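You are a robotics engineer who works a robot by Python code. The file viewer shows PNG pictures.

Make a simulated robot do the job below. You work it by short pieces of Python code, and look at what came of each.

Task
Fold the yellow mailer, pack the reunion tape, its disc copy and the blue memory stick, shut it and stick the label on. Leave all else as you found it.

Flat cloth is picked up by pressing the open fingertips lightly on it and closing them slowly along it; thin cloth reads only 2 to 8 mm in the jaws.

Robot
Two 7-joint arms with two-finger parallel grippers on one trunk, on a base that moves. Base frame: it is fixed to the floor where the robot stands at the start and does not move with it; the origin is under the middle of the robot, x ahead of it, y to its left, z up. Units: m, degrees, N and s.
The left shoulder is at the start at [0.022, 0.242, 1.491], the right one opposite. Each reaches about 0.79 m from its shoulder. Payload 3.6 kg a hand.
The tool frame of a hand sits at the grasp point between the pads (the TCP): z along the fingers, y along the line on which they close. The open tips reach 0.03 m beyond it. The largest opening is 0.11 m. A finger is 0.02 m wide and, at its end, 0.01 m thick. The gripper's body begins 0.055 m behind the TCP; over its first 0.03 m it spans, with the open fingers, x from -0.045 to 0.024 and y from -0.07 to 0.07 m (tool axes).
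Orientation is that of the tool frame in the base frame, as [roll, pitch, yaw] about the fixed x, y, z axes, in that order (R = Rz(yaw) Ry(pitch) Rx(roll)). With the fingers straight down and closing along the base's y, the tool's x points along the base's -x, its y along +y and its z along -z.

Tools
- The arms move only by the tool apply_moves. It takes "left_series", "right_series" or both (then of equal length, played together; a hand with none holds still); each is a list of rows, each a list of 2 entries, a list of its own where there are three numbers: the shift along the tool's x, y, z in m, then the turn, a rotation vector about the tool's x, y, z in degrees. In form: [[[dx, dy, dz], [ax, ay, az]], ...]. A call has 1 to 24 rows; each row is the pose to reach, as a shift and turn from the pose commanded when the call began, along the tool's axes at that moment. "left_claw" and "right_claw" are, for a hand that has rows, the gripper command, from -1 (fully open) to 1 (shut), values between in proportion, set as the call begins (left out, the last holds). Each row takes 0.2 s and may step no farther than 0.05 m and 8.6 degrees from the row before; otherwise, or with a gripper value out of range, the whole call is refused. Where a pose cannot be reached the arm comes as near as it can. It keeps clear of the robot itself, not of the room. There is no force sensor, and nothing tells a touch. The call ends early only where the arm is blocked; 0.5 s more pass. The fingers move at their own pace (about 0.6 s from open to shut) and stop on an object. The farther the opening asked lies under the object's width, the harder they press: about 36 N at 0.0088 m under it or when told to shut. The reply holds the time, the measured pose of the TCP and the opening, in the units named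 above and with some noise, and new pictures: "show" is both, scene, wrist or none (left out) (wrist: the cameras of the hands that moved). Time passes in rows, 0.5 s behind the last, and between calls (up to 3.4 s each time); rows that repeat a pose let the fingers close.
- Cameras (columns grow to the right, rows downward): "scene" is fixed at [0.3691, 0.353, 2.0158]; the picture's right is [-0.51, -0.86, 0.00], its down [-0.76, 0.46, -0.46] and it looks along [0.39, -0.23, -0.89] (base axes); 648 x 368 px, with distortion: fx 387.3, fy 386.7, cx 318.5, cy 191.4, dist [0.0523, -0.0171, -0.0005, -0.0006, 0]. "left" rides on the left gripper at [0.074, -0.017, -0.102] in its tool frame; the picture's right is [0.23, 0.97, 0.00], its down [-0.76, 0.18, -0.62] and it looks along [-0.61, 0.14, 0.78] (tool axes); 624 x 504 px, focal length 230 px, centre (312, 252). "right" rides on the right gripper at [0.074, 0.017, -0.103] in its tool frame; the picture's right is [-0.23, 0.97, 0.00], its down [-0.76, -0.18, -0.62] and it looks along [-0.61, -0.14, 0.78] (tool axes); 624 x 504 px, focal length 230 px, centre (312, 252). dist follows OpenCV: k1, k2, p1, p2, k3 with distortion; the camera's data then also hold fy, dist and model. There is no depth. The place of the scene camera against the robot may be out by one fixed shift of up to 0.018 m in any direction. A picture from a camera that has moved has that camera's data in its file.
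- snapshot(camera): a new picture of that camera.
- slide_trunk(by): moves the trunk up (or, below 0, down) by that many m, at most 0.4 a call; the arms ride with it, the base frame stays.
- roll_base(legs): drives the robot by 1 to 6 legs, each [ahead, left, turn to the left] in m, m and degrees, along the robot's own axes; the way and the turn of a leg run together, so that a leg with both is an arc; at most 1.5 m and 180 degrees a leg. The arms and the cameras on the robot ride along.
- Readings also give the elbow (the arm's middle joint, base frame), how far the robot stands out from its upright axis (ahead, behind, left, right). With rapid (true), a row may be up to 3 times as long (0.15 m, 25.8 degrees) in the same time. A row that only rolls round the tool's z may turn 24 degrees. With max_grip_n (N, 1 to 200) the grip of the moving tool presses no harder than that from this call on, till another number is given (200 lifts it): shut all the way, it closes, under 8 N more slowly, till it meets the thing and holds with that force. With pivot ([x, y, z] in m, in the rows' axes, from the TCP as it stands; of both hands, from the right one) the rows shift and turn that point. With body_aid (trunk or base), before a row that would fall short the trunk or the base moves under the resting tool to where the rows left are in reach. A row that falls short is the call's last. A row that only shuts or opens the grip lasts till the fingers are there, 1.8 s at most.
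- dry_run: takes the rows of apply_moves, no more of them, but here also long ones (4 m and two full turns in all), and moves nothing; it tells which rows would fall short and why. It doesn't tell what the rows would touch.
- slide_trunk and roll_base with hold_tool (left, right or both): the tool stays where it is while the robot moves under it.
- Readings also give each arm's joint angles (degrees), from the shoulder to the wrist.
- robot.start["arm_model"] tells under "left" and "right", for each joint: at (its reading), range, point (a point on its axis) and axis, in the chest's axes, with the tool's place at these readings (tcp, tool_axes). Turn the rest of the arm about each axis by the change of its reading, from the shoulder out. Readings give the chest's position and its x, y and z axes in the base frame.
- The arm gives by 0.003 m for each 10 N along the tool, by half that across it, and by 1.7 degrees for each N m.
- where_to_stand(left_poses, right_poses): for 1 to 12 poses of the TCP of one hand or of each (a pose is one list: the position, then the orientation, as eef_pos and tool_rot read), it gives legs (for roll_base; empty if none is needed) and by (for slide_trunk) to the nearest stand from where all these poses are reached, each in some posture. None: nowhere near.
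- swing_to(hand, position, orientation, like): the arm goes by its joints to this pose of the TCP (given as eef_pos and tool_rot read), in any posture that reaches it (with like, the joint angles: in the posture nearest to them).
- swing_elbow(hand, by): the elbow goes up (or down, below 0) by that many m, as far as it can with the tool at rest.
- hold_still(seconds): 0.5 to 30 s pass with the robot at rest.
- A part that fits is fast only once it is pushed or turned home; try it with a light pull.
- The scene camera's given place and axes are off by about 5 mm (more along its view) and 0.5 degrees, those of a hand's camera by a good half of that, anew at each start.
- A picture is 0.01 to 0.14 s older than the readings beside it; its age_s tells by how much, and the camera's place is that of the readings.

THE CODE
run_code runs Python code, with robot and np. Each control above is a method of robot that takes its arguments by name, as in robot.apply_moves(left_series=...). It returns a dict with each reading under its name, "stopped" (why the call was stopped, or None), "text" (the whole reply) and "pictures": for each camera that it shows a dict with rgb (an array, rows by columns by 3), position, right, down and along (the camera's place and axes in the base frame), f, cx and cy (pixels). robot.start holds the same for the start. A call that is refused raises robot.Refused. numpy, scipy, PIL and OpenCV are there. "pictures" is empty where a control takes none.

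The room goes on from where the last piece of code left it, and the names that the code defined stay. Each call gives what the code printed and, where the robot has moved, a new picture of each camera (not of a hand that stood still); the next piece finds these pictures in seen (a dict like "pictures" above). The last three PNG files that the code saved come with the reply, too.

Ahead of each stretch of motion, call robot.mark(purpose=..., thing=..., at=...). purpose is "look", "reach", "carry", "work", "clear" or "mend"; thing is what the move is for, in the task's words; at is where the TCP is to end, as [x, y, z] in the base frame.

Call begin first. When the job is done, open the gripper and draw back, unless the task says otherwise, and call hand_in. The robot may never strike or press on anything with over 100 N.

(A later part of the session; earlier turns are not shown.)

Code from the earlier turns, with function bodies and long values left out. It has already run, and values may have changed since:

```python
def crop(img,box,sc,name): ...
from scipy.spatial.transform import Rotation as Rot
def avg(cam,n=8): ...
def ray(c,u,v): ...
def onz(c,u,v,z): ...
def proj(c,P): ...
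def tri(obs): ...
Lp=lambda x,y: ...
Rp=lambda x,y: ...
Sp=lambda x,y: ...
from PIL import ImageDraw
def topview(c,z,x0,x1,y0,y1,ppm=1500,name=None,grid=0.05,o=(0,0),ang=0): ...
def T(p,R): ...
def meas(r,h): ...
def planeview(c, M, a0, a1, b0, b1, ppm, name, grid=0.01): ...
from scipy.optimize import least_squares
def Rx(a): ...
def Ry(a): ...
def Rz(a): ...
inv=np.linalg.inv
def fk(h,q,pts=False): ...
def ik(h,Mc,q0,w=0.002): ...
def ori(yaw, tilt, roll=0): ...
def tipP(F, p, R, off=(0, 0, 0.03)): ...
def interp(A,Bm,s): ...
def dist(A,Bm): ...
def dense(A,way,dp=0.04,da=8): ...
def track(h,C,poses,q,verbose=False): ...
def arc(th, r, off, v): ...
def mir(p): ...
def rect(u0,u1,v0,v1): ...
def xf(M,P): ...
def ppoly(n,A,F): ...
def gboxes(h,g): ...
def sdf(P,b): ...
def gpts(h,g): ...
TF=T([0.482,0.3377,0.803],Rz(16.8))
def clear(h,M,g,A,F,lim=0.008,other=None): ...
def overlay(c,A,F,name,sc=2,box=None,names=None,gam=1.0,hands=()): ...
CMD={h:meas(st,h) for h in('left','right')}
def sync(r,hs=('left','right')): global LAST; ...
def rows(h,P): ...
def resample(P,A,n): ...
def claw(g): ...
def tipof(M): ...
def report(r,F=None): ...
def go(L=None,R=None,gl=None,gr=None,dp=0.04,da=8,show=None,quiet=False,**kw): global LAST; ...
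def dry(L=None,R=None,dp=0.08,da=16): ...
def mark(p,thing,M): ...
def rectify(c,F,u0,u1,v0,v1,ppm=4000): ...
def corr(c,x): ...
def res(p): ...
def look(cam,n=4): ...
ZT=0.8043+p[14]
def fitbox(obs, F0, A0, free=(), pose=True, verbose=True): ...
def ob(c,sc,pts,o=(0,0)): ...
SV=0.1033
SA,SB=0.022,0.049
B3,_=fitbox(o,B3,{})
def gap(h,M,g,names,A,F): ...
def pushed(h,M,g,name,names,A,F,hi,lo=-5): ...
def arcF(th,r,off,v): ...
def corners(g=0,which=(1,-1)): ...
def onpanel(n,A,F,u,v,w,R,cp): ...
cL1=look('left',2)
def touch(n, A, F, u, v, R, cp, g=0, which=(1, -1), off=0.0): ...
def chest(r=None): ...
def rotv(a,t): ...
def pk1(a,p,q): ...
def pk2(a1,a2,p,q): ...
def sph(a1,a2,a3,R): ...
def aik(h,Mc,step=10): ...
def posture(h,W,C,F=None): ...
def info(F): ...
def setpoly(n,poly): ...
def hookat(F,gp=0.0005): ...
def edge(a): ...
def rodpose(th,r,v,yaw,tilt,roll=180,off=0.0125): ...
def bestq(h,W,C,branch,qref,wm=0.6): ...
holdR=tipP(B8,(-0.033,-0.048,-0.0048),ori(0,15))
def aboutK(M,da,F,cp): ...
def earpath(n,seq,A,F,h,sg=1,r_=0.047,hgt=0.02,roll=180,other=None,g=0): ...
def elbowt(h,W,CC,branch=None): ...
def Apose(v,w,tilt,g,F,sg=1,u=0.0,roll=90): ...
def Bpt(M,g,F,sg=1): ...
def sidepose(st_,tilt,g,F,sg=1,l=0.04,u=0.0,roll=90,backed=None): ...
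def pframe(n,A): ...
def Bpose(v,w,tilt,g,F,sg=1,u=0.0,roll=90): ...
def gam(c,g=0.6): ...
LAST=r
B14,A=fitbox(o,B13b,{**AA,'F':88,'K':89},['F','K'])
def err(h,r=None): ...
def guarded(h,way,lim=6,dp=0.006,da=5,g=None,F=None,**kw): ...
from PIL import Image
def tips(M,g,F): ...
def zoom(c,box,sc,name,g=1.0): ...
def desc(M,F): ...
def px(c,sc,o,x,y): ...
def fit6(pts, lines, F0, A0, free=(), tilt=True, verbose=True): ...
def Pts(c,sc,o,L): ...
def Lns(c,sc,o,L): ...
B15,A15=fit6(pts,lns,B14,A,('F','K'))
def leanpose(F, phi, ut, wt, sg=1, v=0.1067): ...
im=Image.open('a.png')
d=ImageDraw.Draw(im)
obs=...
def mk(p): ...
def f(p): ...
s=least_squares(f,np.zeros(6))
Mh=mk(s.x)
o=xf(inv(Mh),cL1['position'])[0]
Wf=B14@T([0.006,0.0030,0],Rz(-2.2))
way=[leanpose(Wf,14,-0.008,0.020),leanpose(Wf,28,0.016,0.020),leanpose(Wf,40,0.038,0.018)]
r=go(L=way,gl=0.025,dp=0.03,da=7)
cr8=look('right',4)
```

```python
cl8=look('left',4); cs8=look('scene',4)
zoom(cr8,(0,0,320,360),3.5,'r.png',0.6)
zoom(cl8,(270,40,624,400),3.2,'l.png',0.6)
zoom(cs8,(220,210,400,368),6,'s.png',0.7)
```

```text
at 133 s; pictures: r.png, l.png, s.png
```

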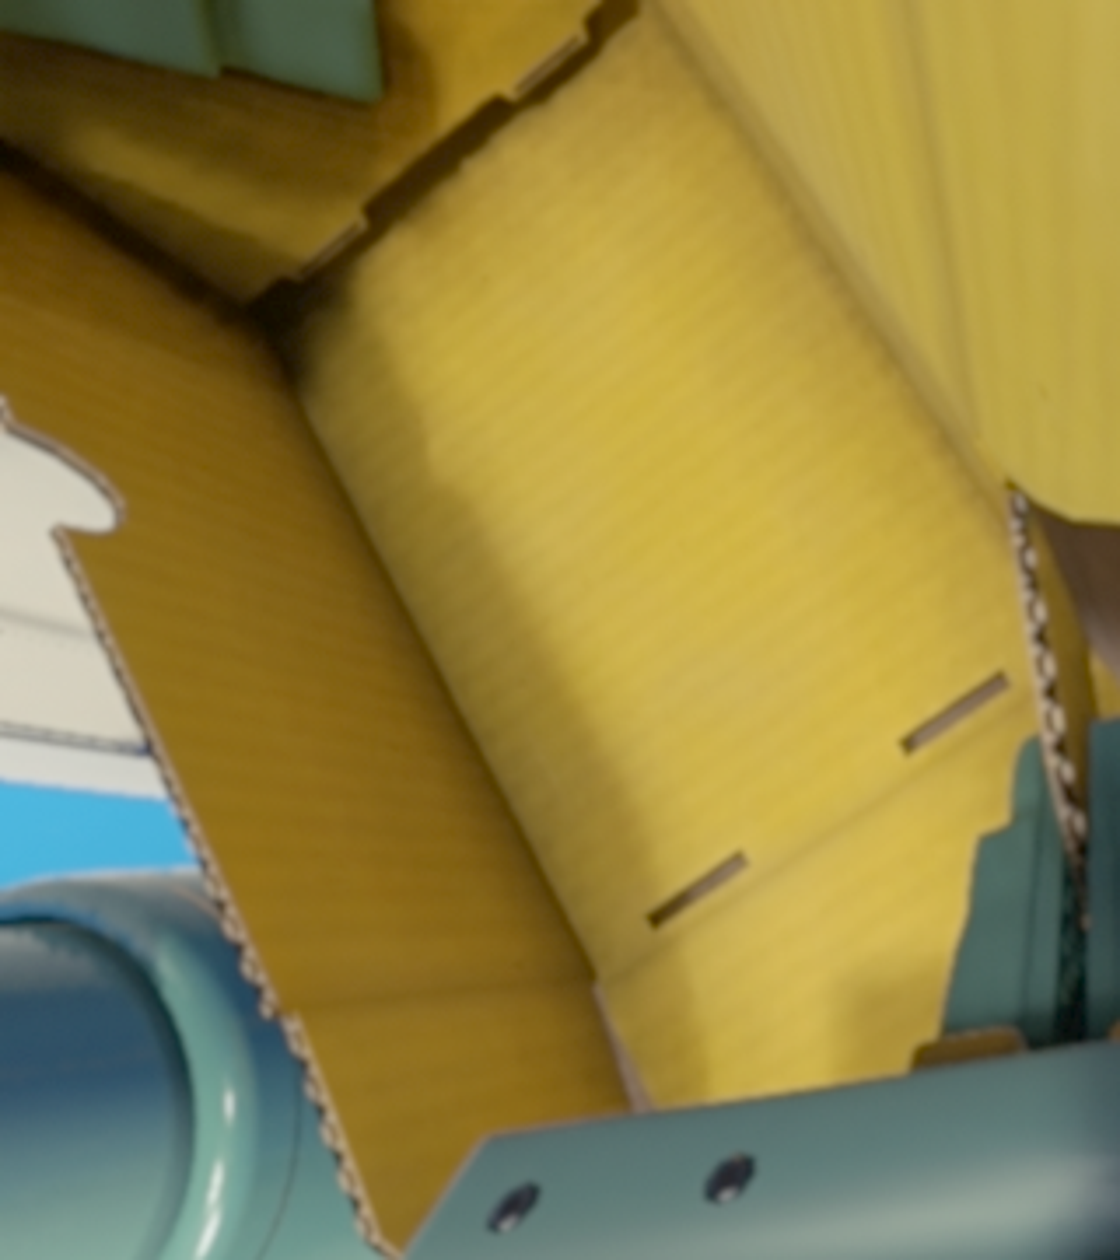

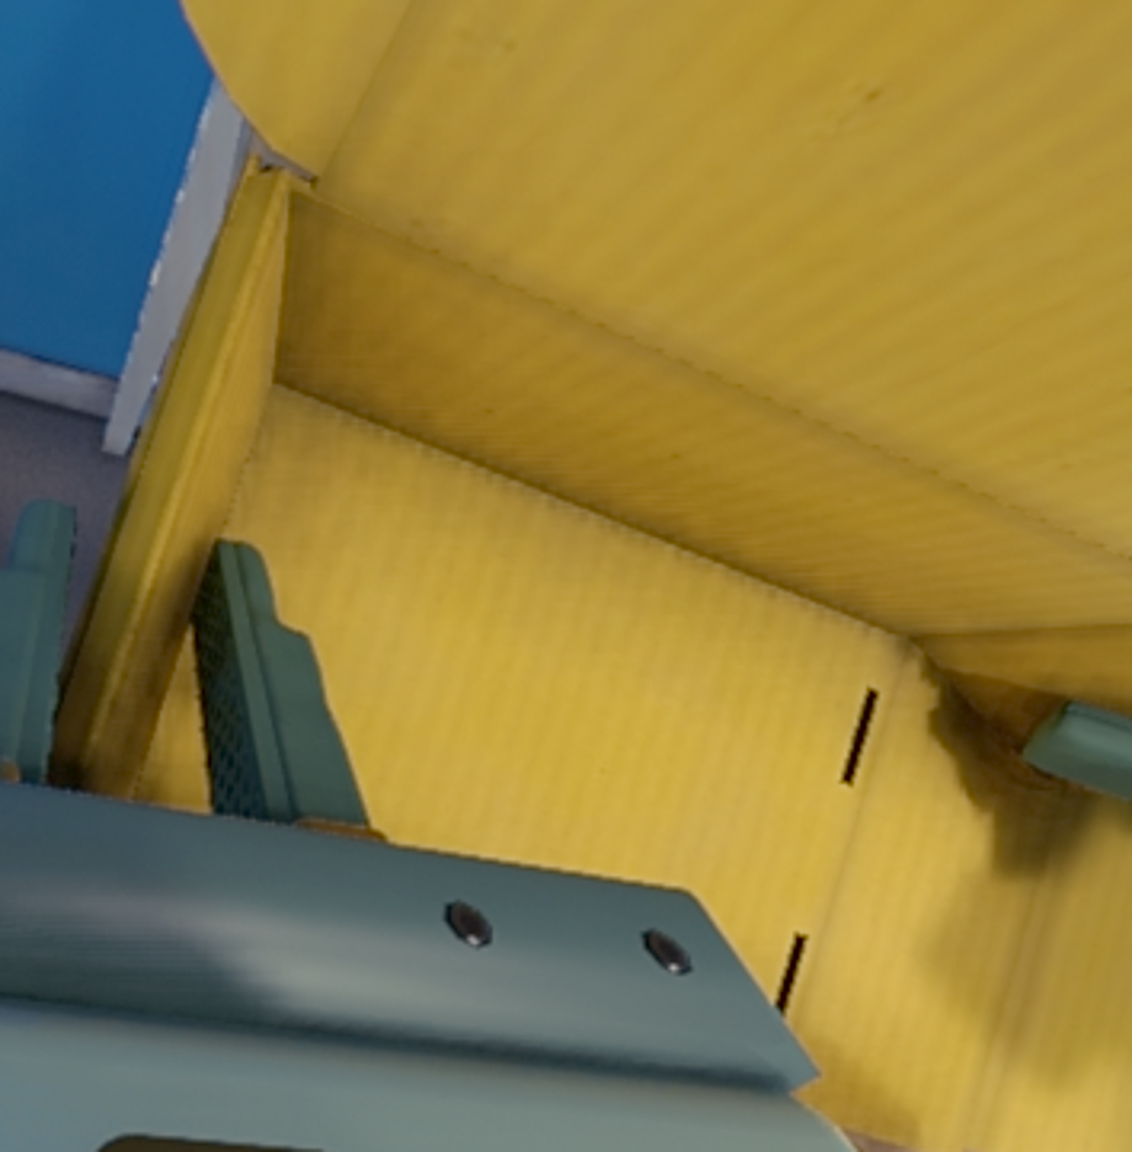

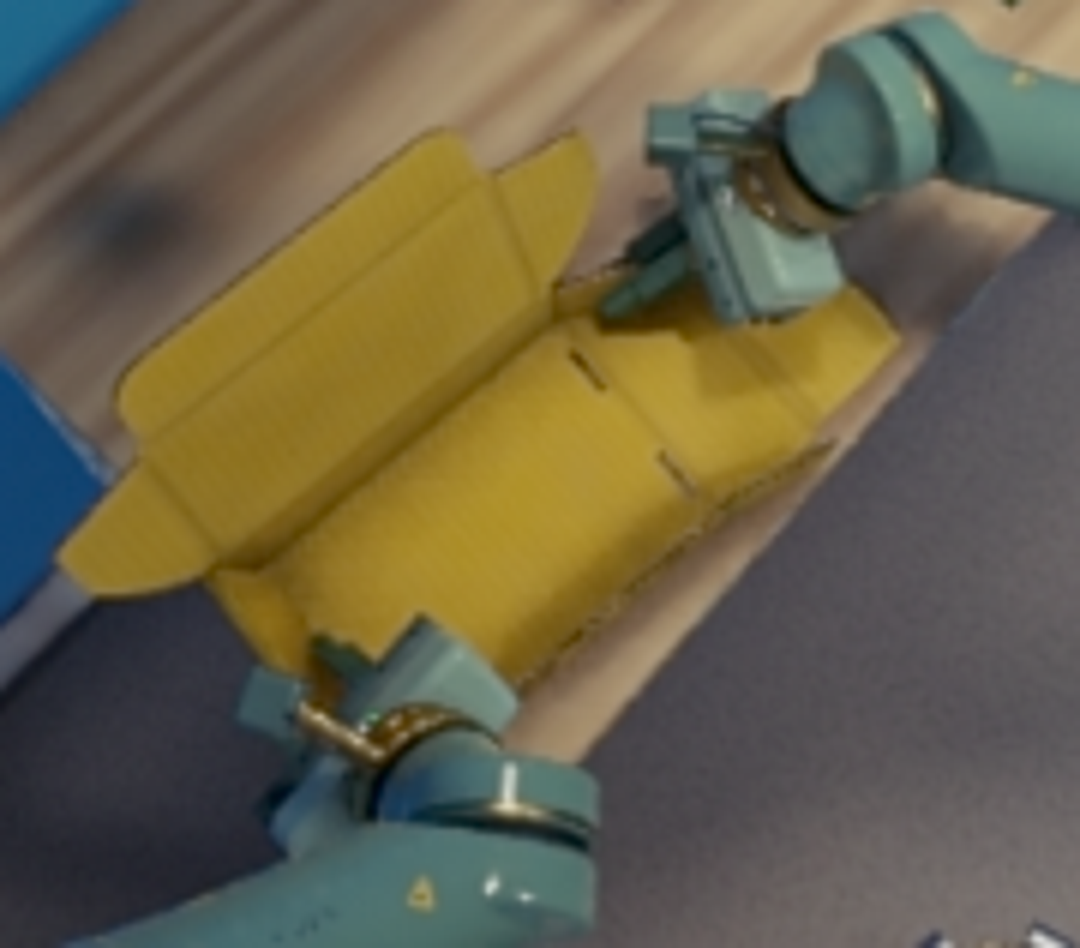

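```python
pts=Pts(cr8,3.5,(0,0),[(1006,680,'base',(SB,-SV,0)),(905,748,'base',(SA,-SV,0)),(744,858,'base',(-SA,-SV,0)),(650,922,'base',(-SB,-SV,0))])+Pts(cl8,3.2,(270,40),[(873,690,'base',(SB,-SV,0)),(847,783,'base',(SA,-SV,0)),(801,936,'base',(-SA,-SV,0))])
lns=Lns(cr8,3.5,(0,0),[(300,395,'Fc'),(596,975,'Fc'),(65,535,'Ft'),(278,1005,'Ft'),(660,20,'Kc'),(1000,510,'Kc')])+Lns(cl8,3.2,(270,40),[(278,381,'Kc'),(900,635,'Kc'),(320,199,'Kt'),(1125,555,'Kt')])
B16,A16=fit6(pts,lns,Wf,A15,('F','K'))
info(B16)
A16.update(oL=86,sL=85,iL=84,eKR=43)
overlay(cl8,A16,B16,'l.png',sc=3.2,box=(270,40,624,400),gam=0.6)
overlay(cs8,A16,B16,'s.png',sc=6,box=(220,210,400,368),gam=0.7)
print(desc(meas(LAST,'left'),B16), clear('left',meas(LAST,'left'),0.0265,A16,B16))
print(xf(inv(TF),xf(B16,[[-.067,.11,0],[.067,.11,0],[-.067,-.11,0],[.067,-.11,0]])))
```

```text
shift mm [17.   3.6  0.9] yaw/rx/ry [-9.16 -0.67 -0.8 ] {'F': 87.8, 'K': 88.6} res [ 0.6 -1.3 -0.1 -0.2  0.   0.3 -0.   0.7  0.6  0.5 -0.2  0.3 -0.4  0.   1.  -0.5  0.3 -0.2 -3.   0.8  1.1  0.4  0.1 -0.2]
yaw 9.1 centre in table frame [ 0.1059 -0.0975  0.0022]
tip [0.006 0.108 0.027] tilt 39 head 10 xaxis [0.77 0.11 0.63] ['F/body 2', 'eFL/fin- 7', 'oL/fin- -2', 'sL/fin- -2', 'iL/tip+ -1']
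[[ 0.0543  0.0205 -0.    ]
 [ 0.1871  0.0025  0.0018]
 [ 0.0247 -0.1975  0.0025]
 [ 0.1575 -0.2155  0.0044]]
at 133 s; pictures: l.png, s.png
```

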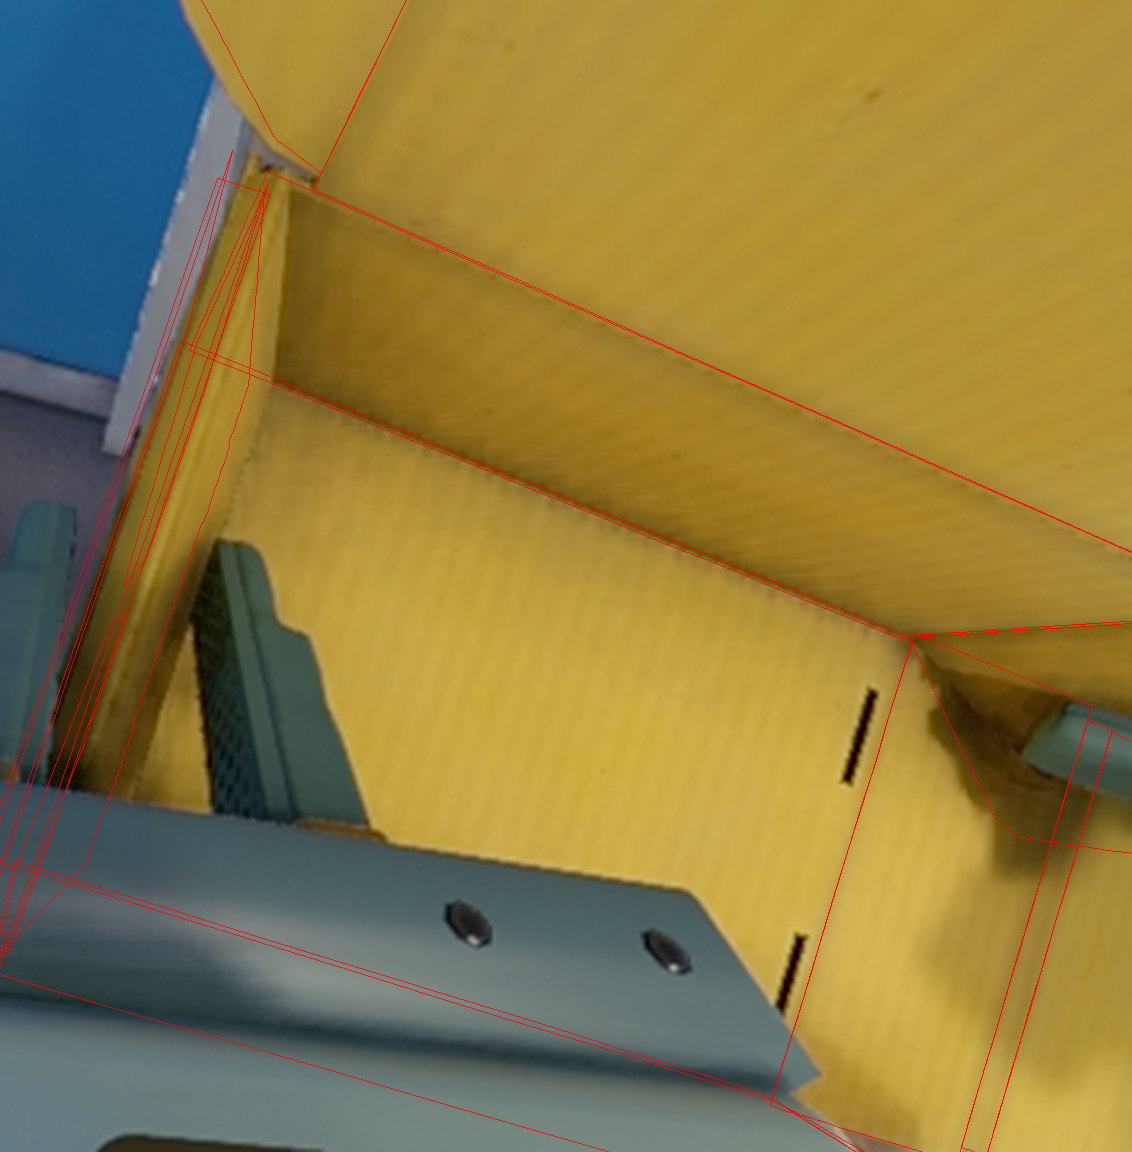

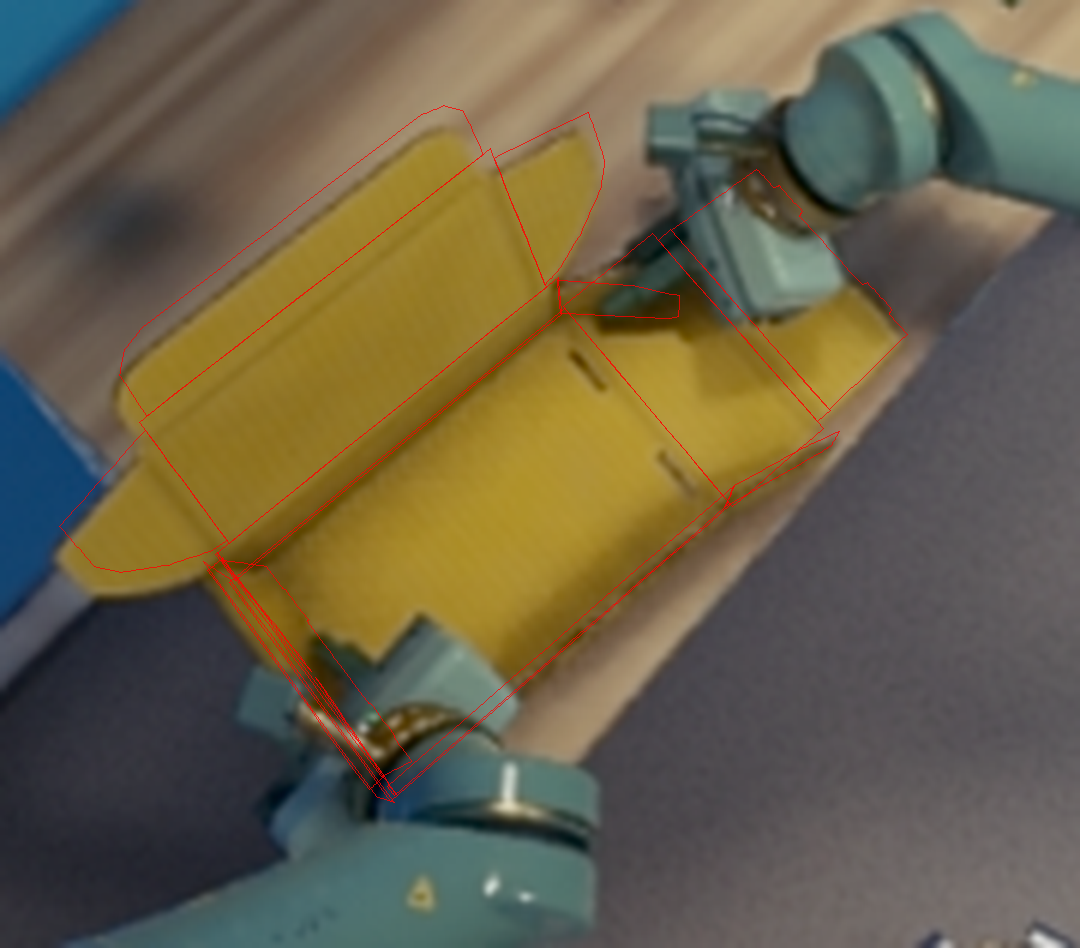

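```python
def flat(F,z=ZT): return T([F[0,3],F[1,3],z],Rz(np.degrees(np.arctan2(F[1,0],F[0,0]))))
B16f=flat(B16);BOX=B16f
print(xf(inv(B16f)@meas(LAST,'left'),[[-0.009,0,0.03],[-0.024,0,-0.055]]))
P1_=leanpose(B16f,40,0.003,0.018,v=0.108)
P2_=leanpose(B16f,40,0.006,0.012,v=0.108)
mark('work','mailer left inner wall',P2_)
r=go(L=[P1_],gl=0.018,dp=0.004,da=3.4,quiet=True)
r=go(L=[P1_,P2_],gl=0.0,dp=0.002,max_grip_n=9)
print(xf(inv(B16f)@meas(LAST,'left'),[[-0.009,0,0.03],[-0.024,0,-0.055]]))
cr9=look('right',4); zoom(cr9,(0,0,240,160),5,'r.png',0.6)
```

```text
[[-0.0011  0.1069  0.0213]
 [-0.066   0.0964  0.0772]]
left tip [0.0096 0.1101 0.0194] err mm [-3.3  2.1  1.6] deg 0.4 w 0.0126 q [  77.   20. -127.  100.   42.  -82.  -34.] elb t 0.43 z 1.18
right tip [ 0.055  -0.1325  0.0187] err mm [ 2.4 -1.7 -2.1] deg 0.6 w 0.0024 q [ 53.  29. -73.  60. -91.  51. -82.] elb t -0.23 z 1.11
t 136.3 stopped None
[[ 0.0027  0.1102  0.0136]
 [-0.0631  0.1103  0.0694]]
at 136 s; pictures: scene, left, r.png
```

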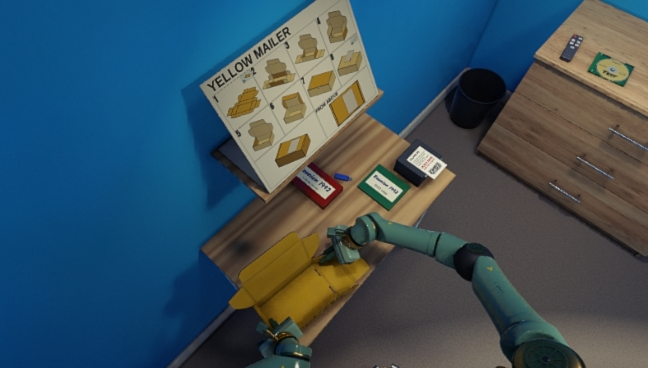

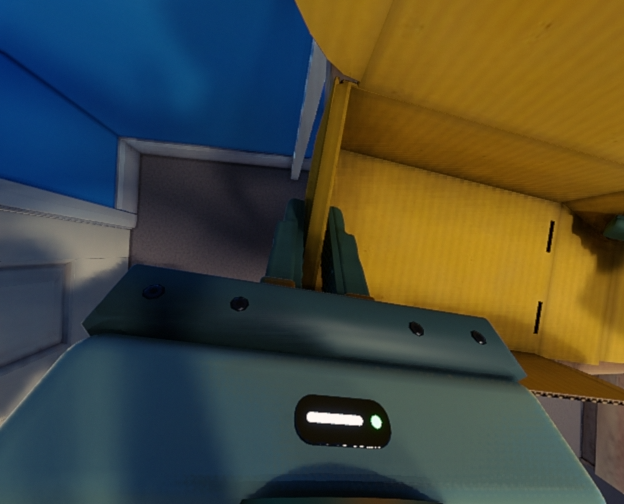

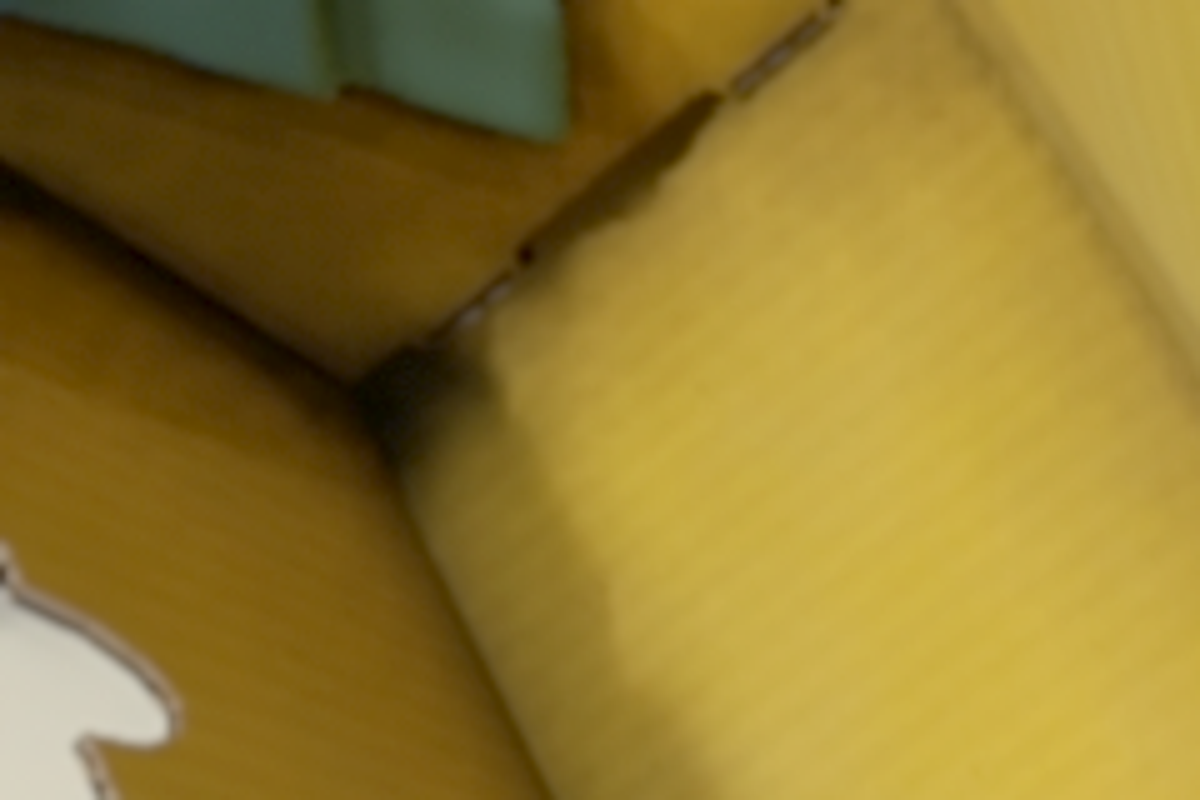

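```python
P3_=leanpose(B16f,40,0.009,0.002,v=0.1085)
mark('work','mailer left inner wall',P3_)
r=go(L=[P3_],gl=0.0,dp=0.002,max_grip_n=12)
print(xf(inv(B16f)@meas(LAST,'left'),[[-0.009,0,0.03],[-0.024,0,-0.055]]))
cr9=look('right',6); zoom(cr9,(50,0,200,110),8,'r.png',0.6)
cl9=look('left',4); zoom(cl9,(260,40,420,300),5,'l.png',0.6)
```

```text
left tip [0.0117 0.1116 0.0128] err mm [-4.2  3.1  5. ] deg 0.4 w 0.0092 q [  73.   22. -123.   98.   40.  -82.  -37.] elb t 0.44 z 1.16
right tip [ 0.0559 -0.1332  0.0196] err mm [ 3.2 -2.4 -1.2] deg 0.8 w 0.0024 q [ 53.  30. -73.  61. -91.  51. -81.] elb t -0.23 z 1.10
t 138.3 stopped None
[[ 0.0048  0.1116  0.007 ]
 [-0.0611  0.1119  0.0628]]
at 138 s; pictures: scene, left, r.png, l.png
```

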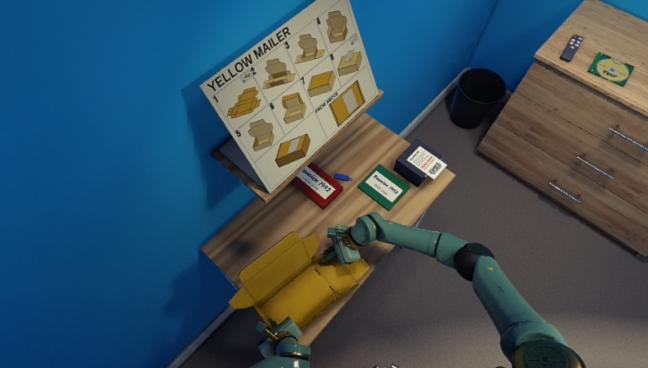

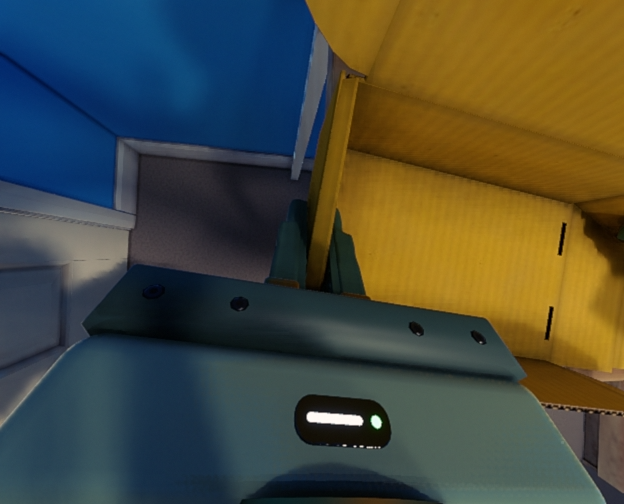

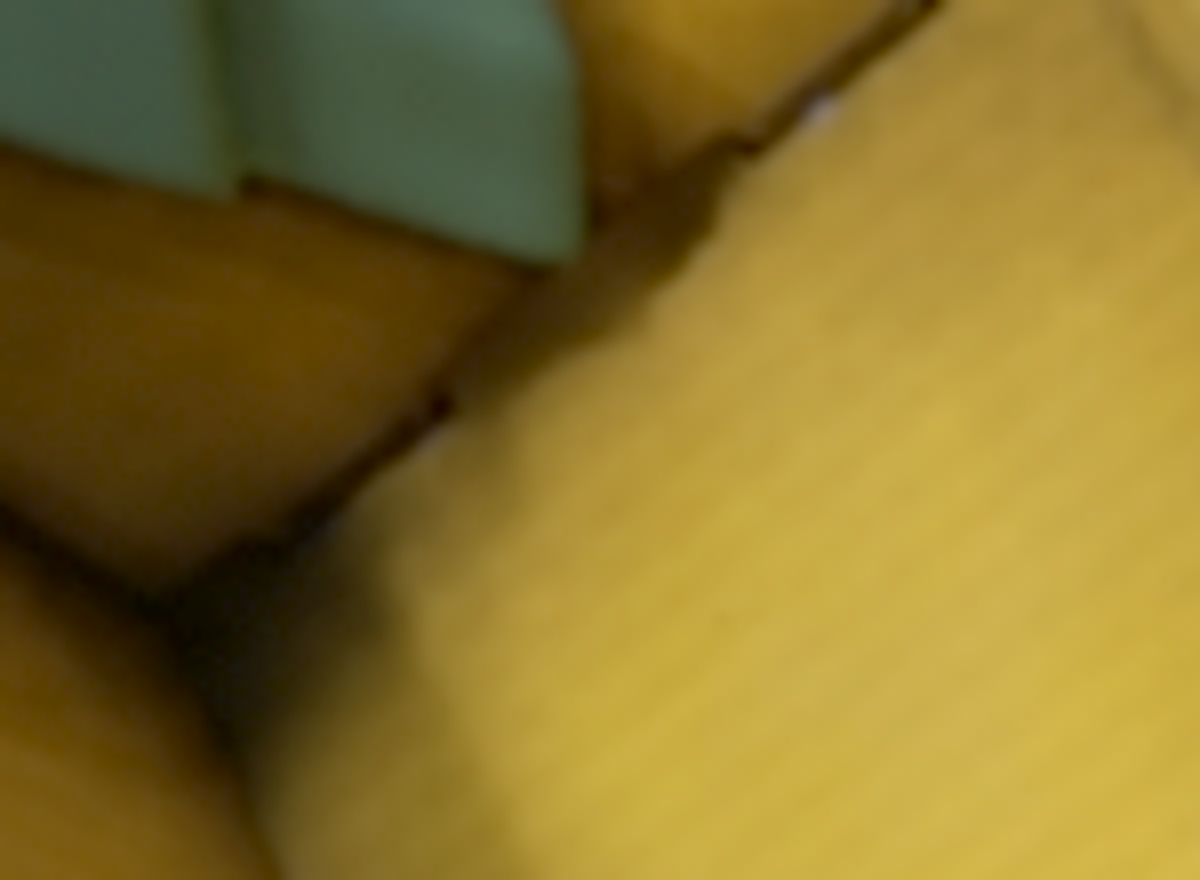

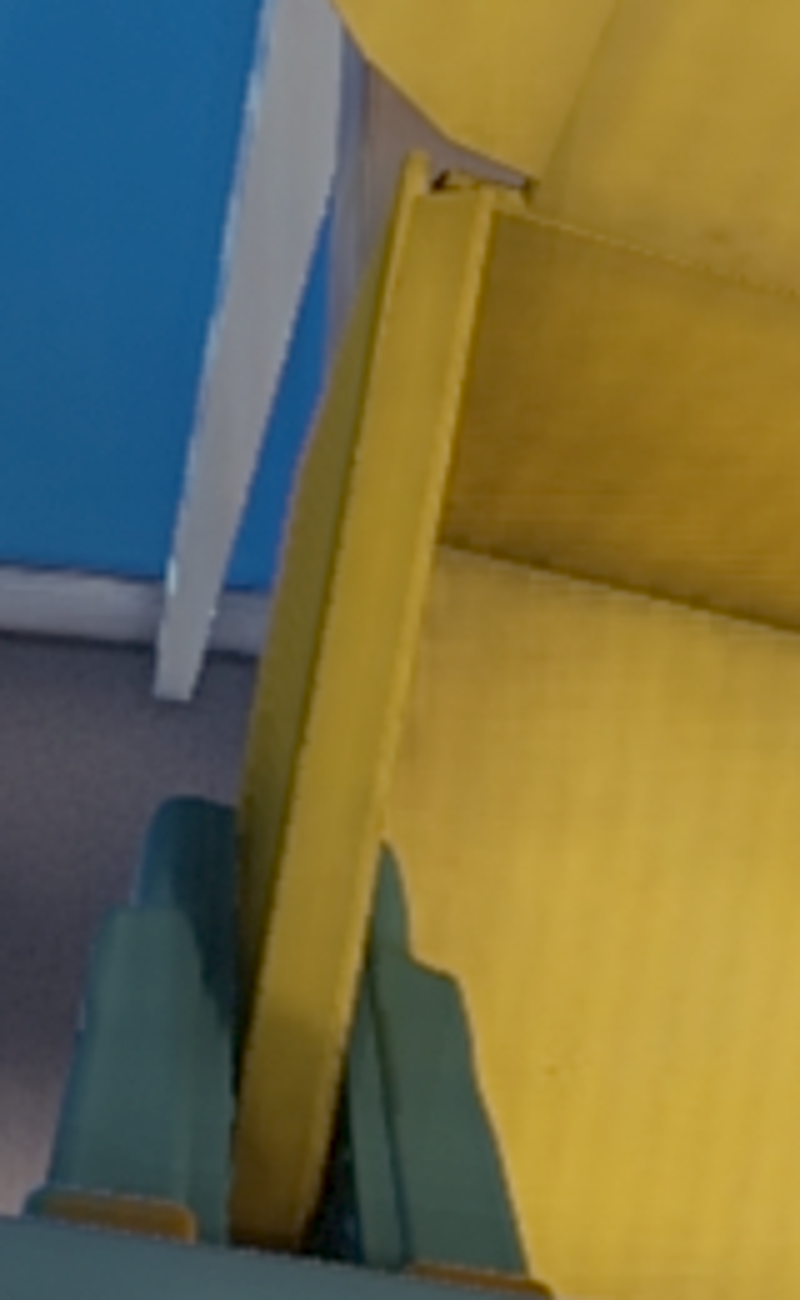

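```python
P4_=leanpose(B16f,40,0.0105,-0.004,v=0.109)
r=go(L=[P4_],gl=0.0,dp=0.002,max_grip_n=10)
print(xf(inv(B16f)@meas(LAST,'left'),[[-0.009,0,0.03],[-0.024,0,-0.055]]))
cr10=look('right',6); zoom(cr10,(50,0,200,110),8,'r.png',0.6)
cl10=look('left',4); zoom(cl10,(260,40,420,300),5,'l.png',0.6)
```

```text
left tip [0.0113 0.1124 0.0117] err mm [-6.   3.4  9.9] deg 0.9 w 0.0095 q [  73.   22. -123.   98.   40.  -81.  -38.] elb t 0.44 z 1.16
right tip [ 0.0543 -0.1332  0.0202] err mm [ 1.7 -2.4 -0.6] deg 1.0 w 0.0024 q [ 53.  30. -73.  61. -92.  51. -81.] elb t -0.23 z 1.11
t 139.3 stopped None
[[ 0.0044  0.1124  0.006 ]
 [-0.061   0.1129  0.0624]]
at 140 s; pictures: scene, r.png, l.png
```

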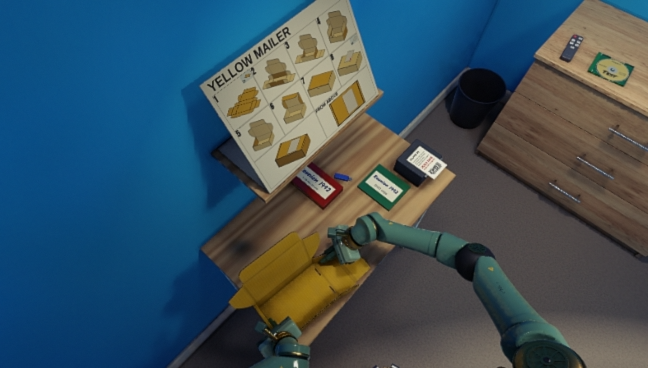

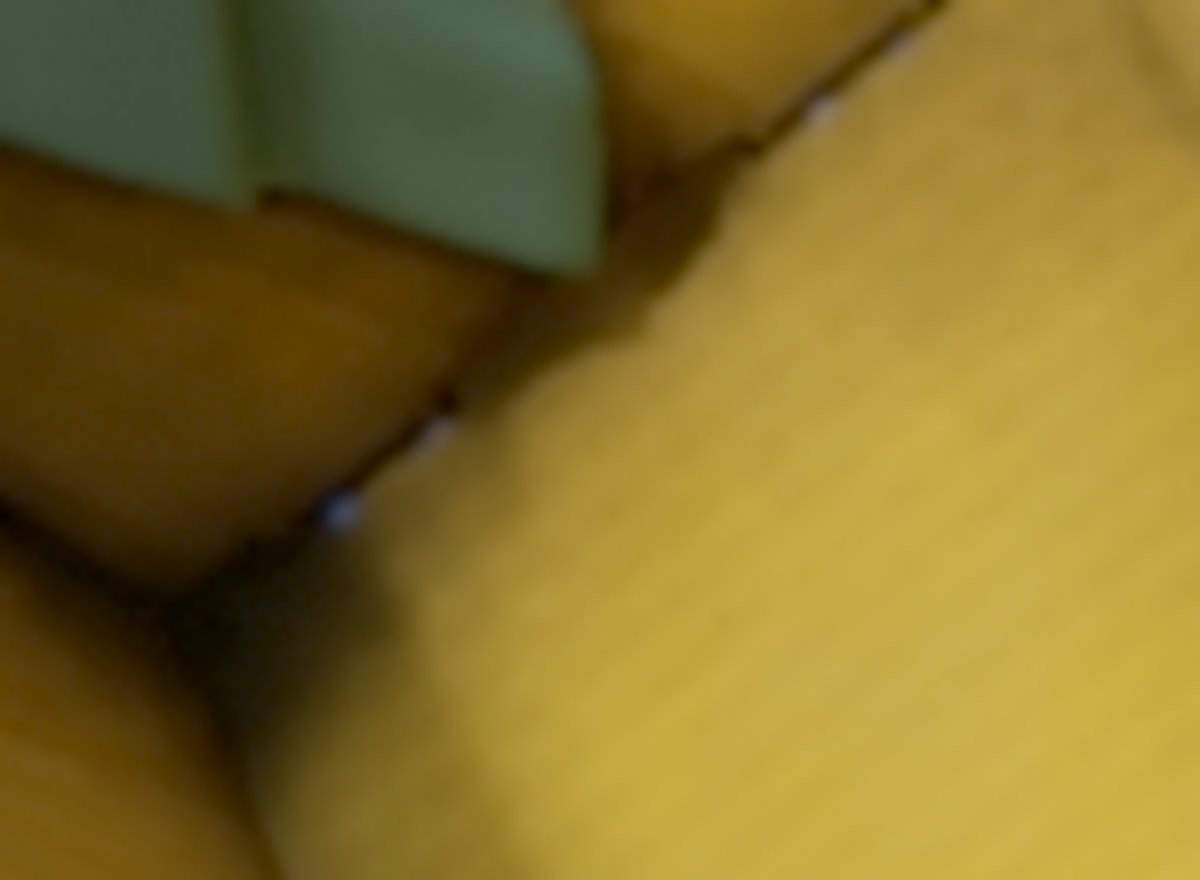

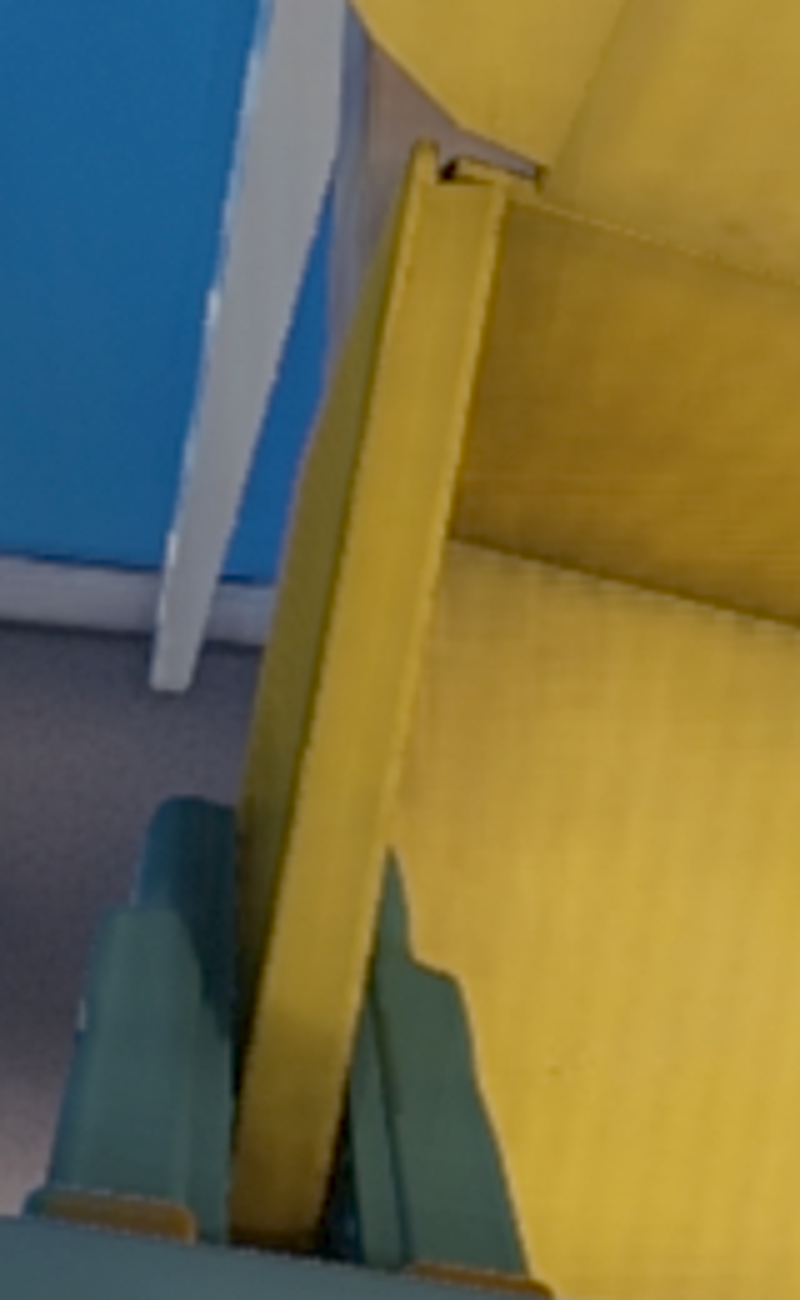

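```python
P5_=leanpose(B16f,40,0.0105,-0.0085,v=0.109)
r=go(L=[P5_],gl=0.0,dp=0.002,max_grip_n=10)
print(xf(inv(B16f)@meas(LAST,'left'),[[-0.009,0,0.03],[-0.024,0,-0.055]]))
cr11=look('right',6); zoom(cr11,(50,0,200,110),8,'r.png',0.6)
cl11=look('left',6); 
a=[np.array(Image.fromarray((255*(c['rgb'][55:105,325:385]/255.)**0.8).astype('uint8')).resize((600,500),Image.BICUBIC)) for c in (cl9,cl10,cl11)]
Image.fromarray(np.hstack(a)).save('l.png')
```

```text
left tip [0.0111 0.1124 0.0084] err mm [-6.3  3.4 11.1] deg 1.5 w 0.0096 q [  73.   22. -123.   97.   41.  -80.  -38.] elb t 0.44 z 1.16
right tip [ 0.0543 -0.1333  0.0204] err mm [ 1.7 -2.5 -0.4] deg 1.1 w 0.0024 q [ 53.  30. -73.  61. -92.  51. -81.] elb t -0.23 z 1.11
t 140.4 stopped None
[[ 0.0041  0.1123  0.0028]
 [-0.0607  0.113   0.0598]]
at 141 s; pictures: scene, r.png, l.png
```

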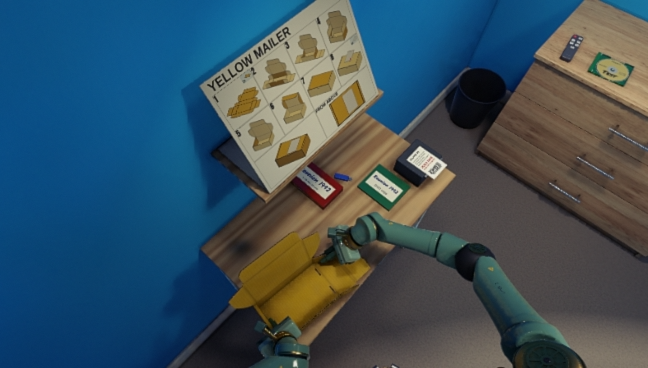

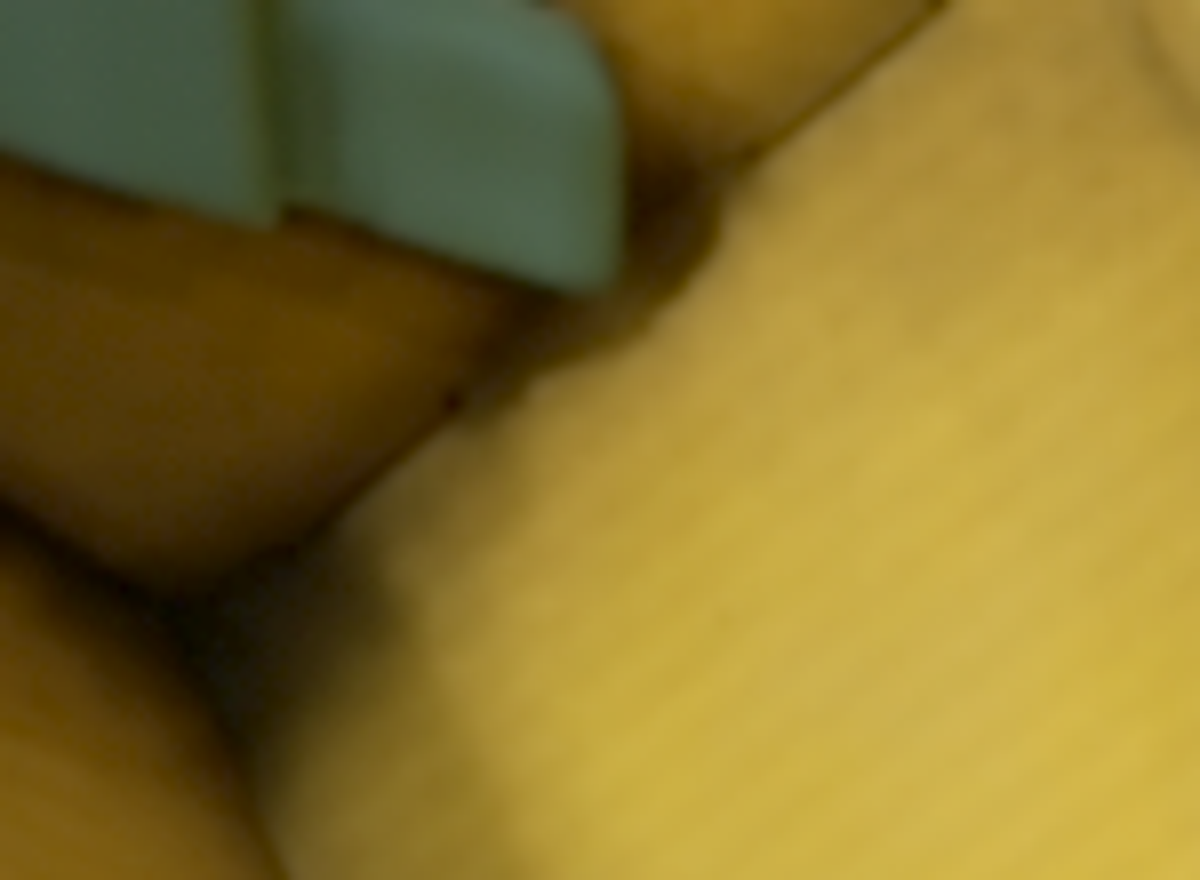

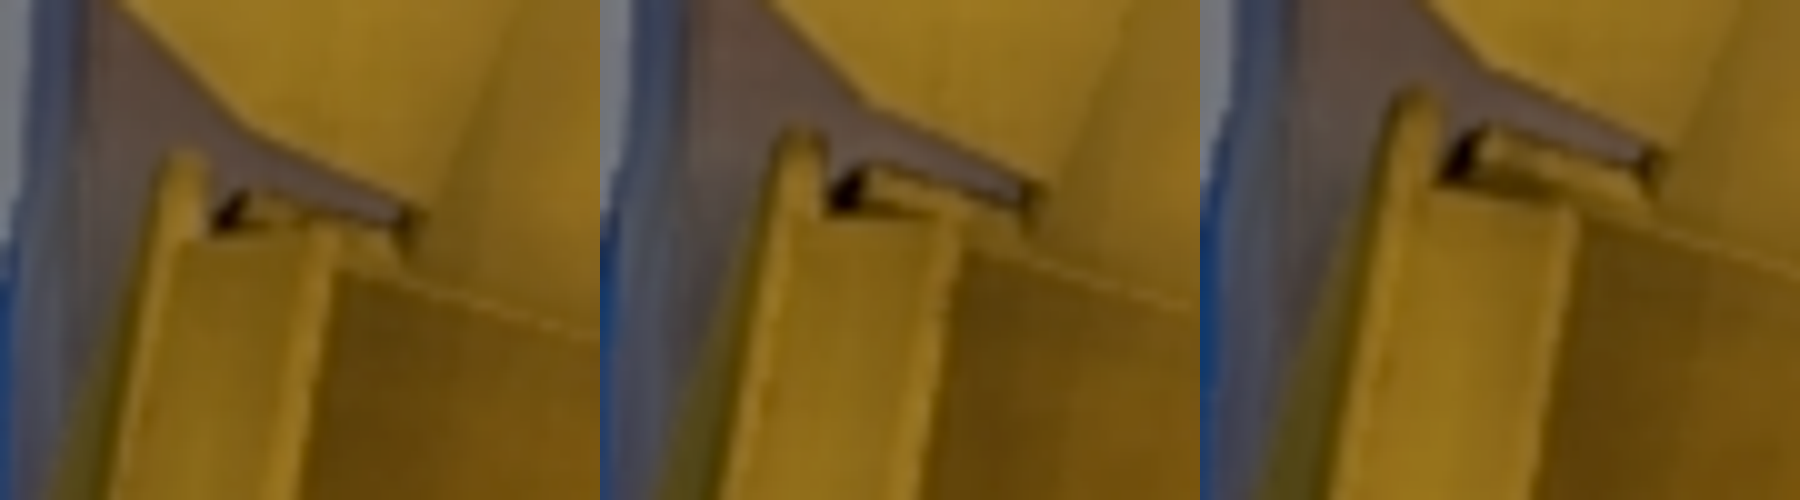

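```python
P6_=leanpose(B16f,40,0.008,0.012,v=0.111)
mark('work','mailer left inner wall',P6_)
r=go(L=[leanpose(B16f,40,0.008,0.002,v=0.110)],dp=0.006,quiet=True)
r=go(L=[P6_],gl=0.028,dp=0.005,max_grip_n=200)
print(xf(inv(B16f)@meas(LAST,'left'),[[-0.009,0,0.03],[-0.024,0,-0.055]]))
cr12=look('right',6); zoom(cr12,(50,0,200,110),8,'r.png',0.6)
cl12=look('left',6); zoom(cl12,(260,40,420,300),5,'l.png',0.6)
```

```text
left tip [0.0127 0.1139 0.0161] err mm [-2.2  2.9 -1.7] deg 0.2 w 0.0282 q [  73.   22. -122.   99.   41.  -83.  -37.] elb t 0.44 z 1.16
right tip [ 0.0535 -0.1276  0.0191] err mm [ 0.9  3.3 -1.7] deg 0.1 w 0.0022 q [ 53.  29. -73.  60. -91.  52. -82.] elb t -0.23 z 1.10
t 142.2 stopped None
[[ 0.0058  0.1139  0.0103]
 [-0.0601  0.1138  0.066 ]]
at 142 s; pictures: scene, right, left, r.png, l.png
```

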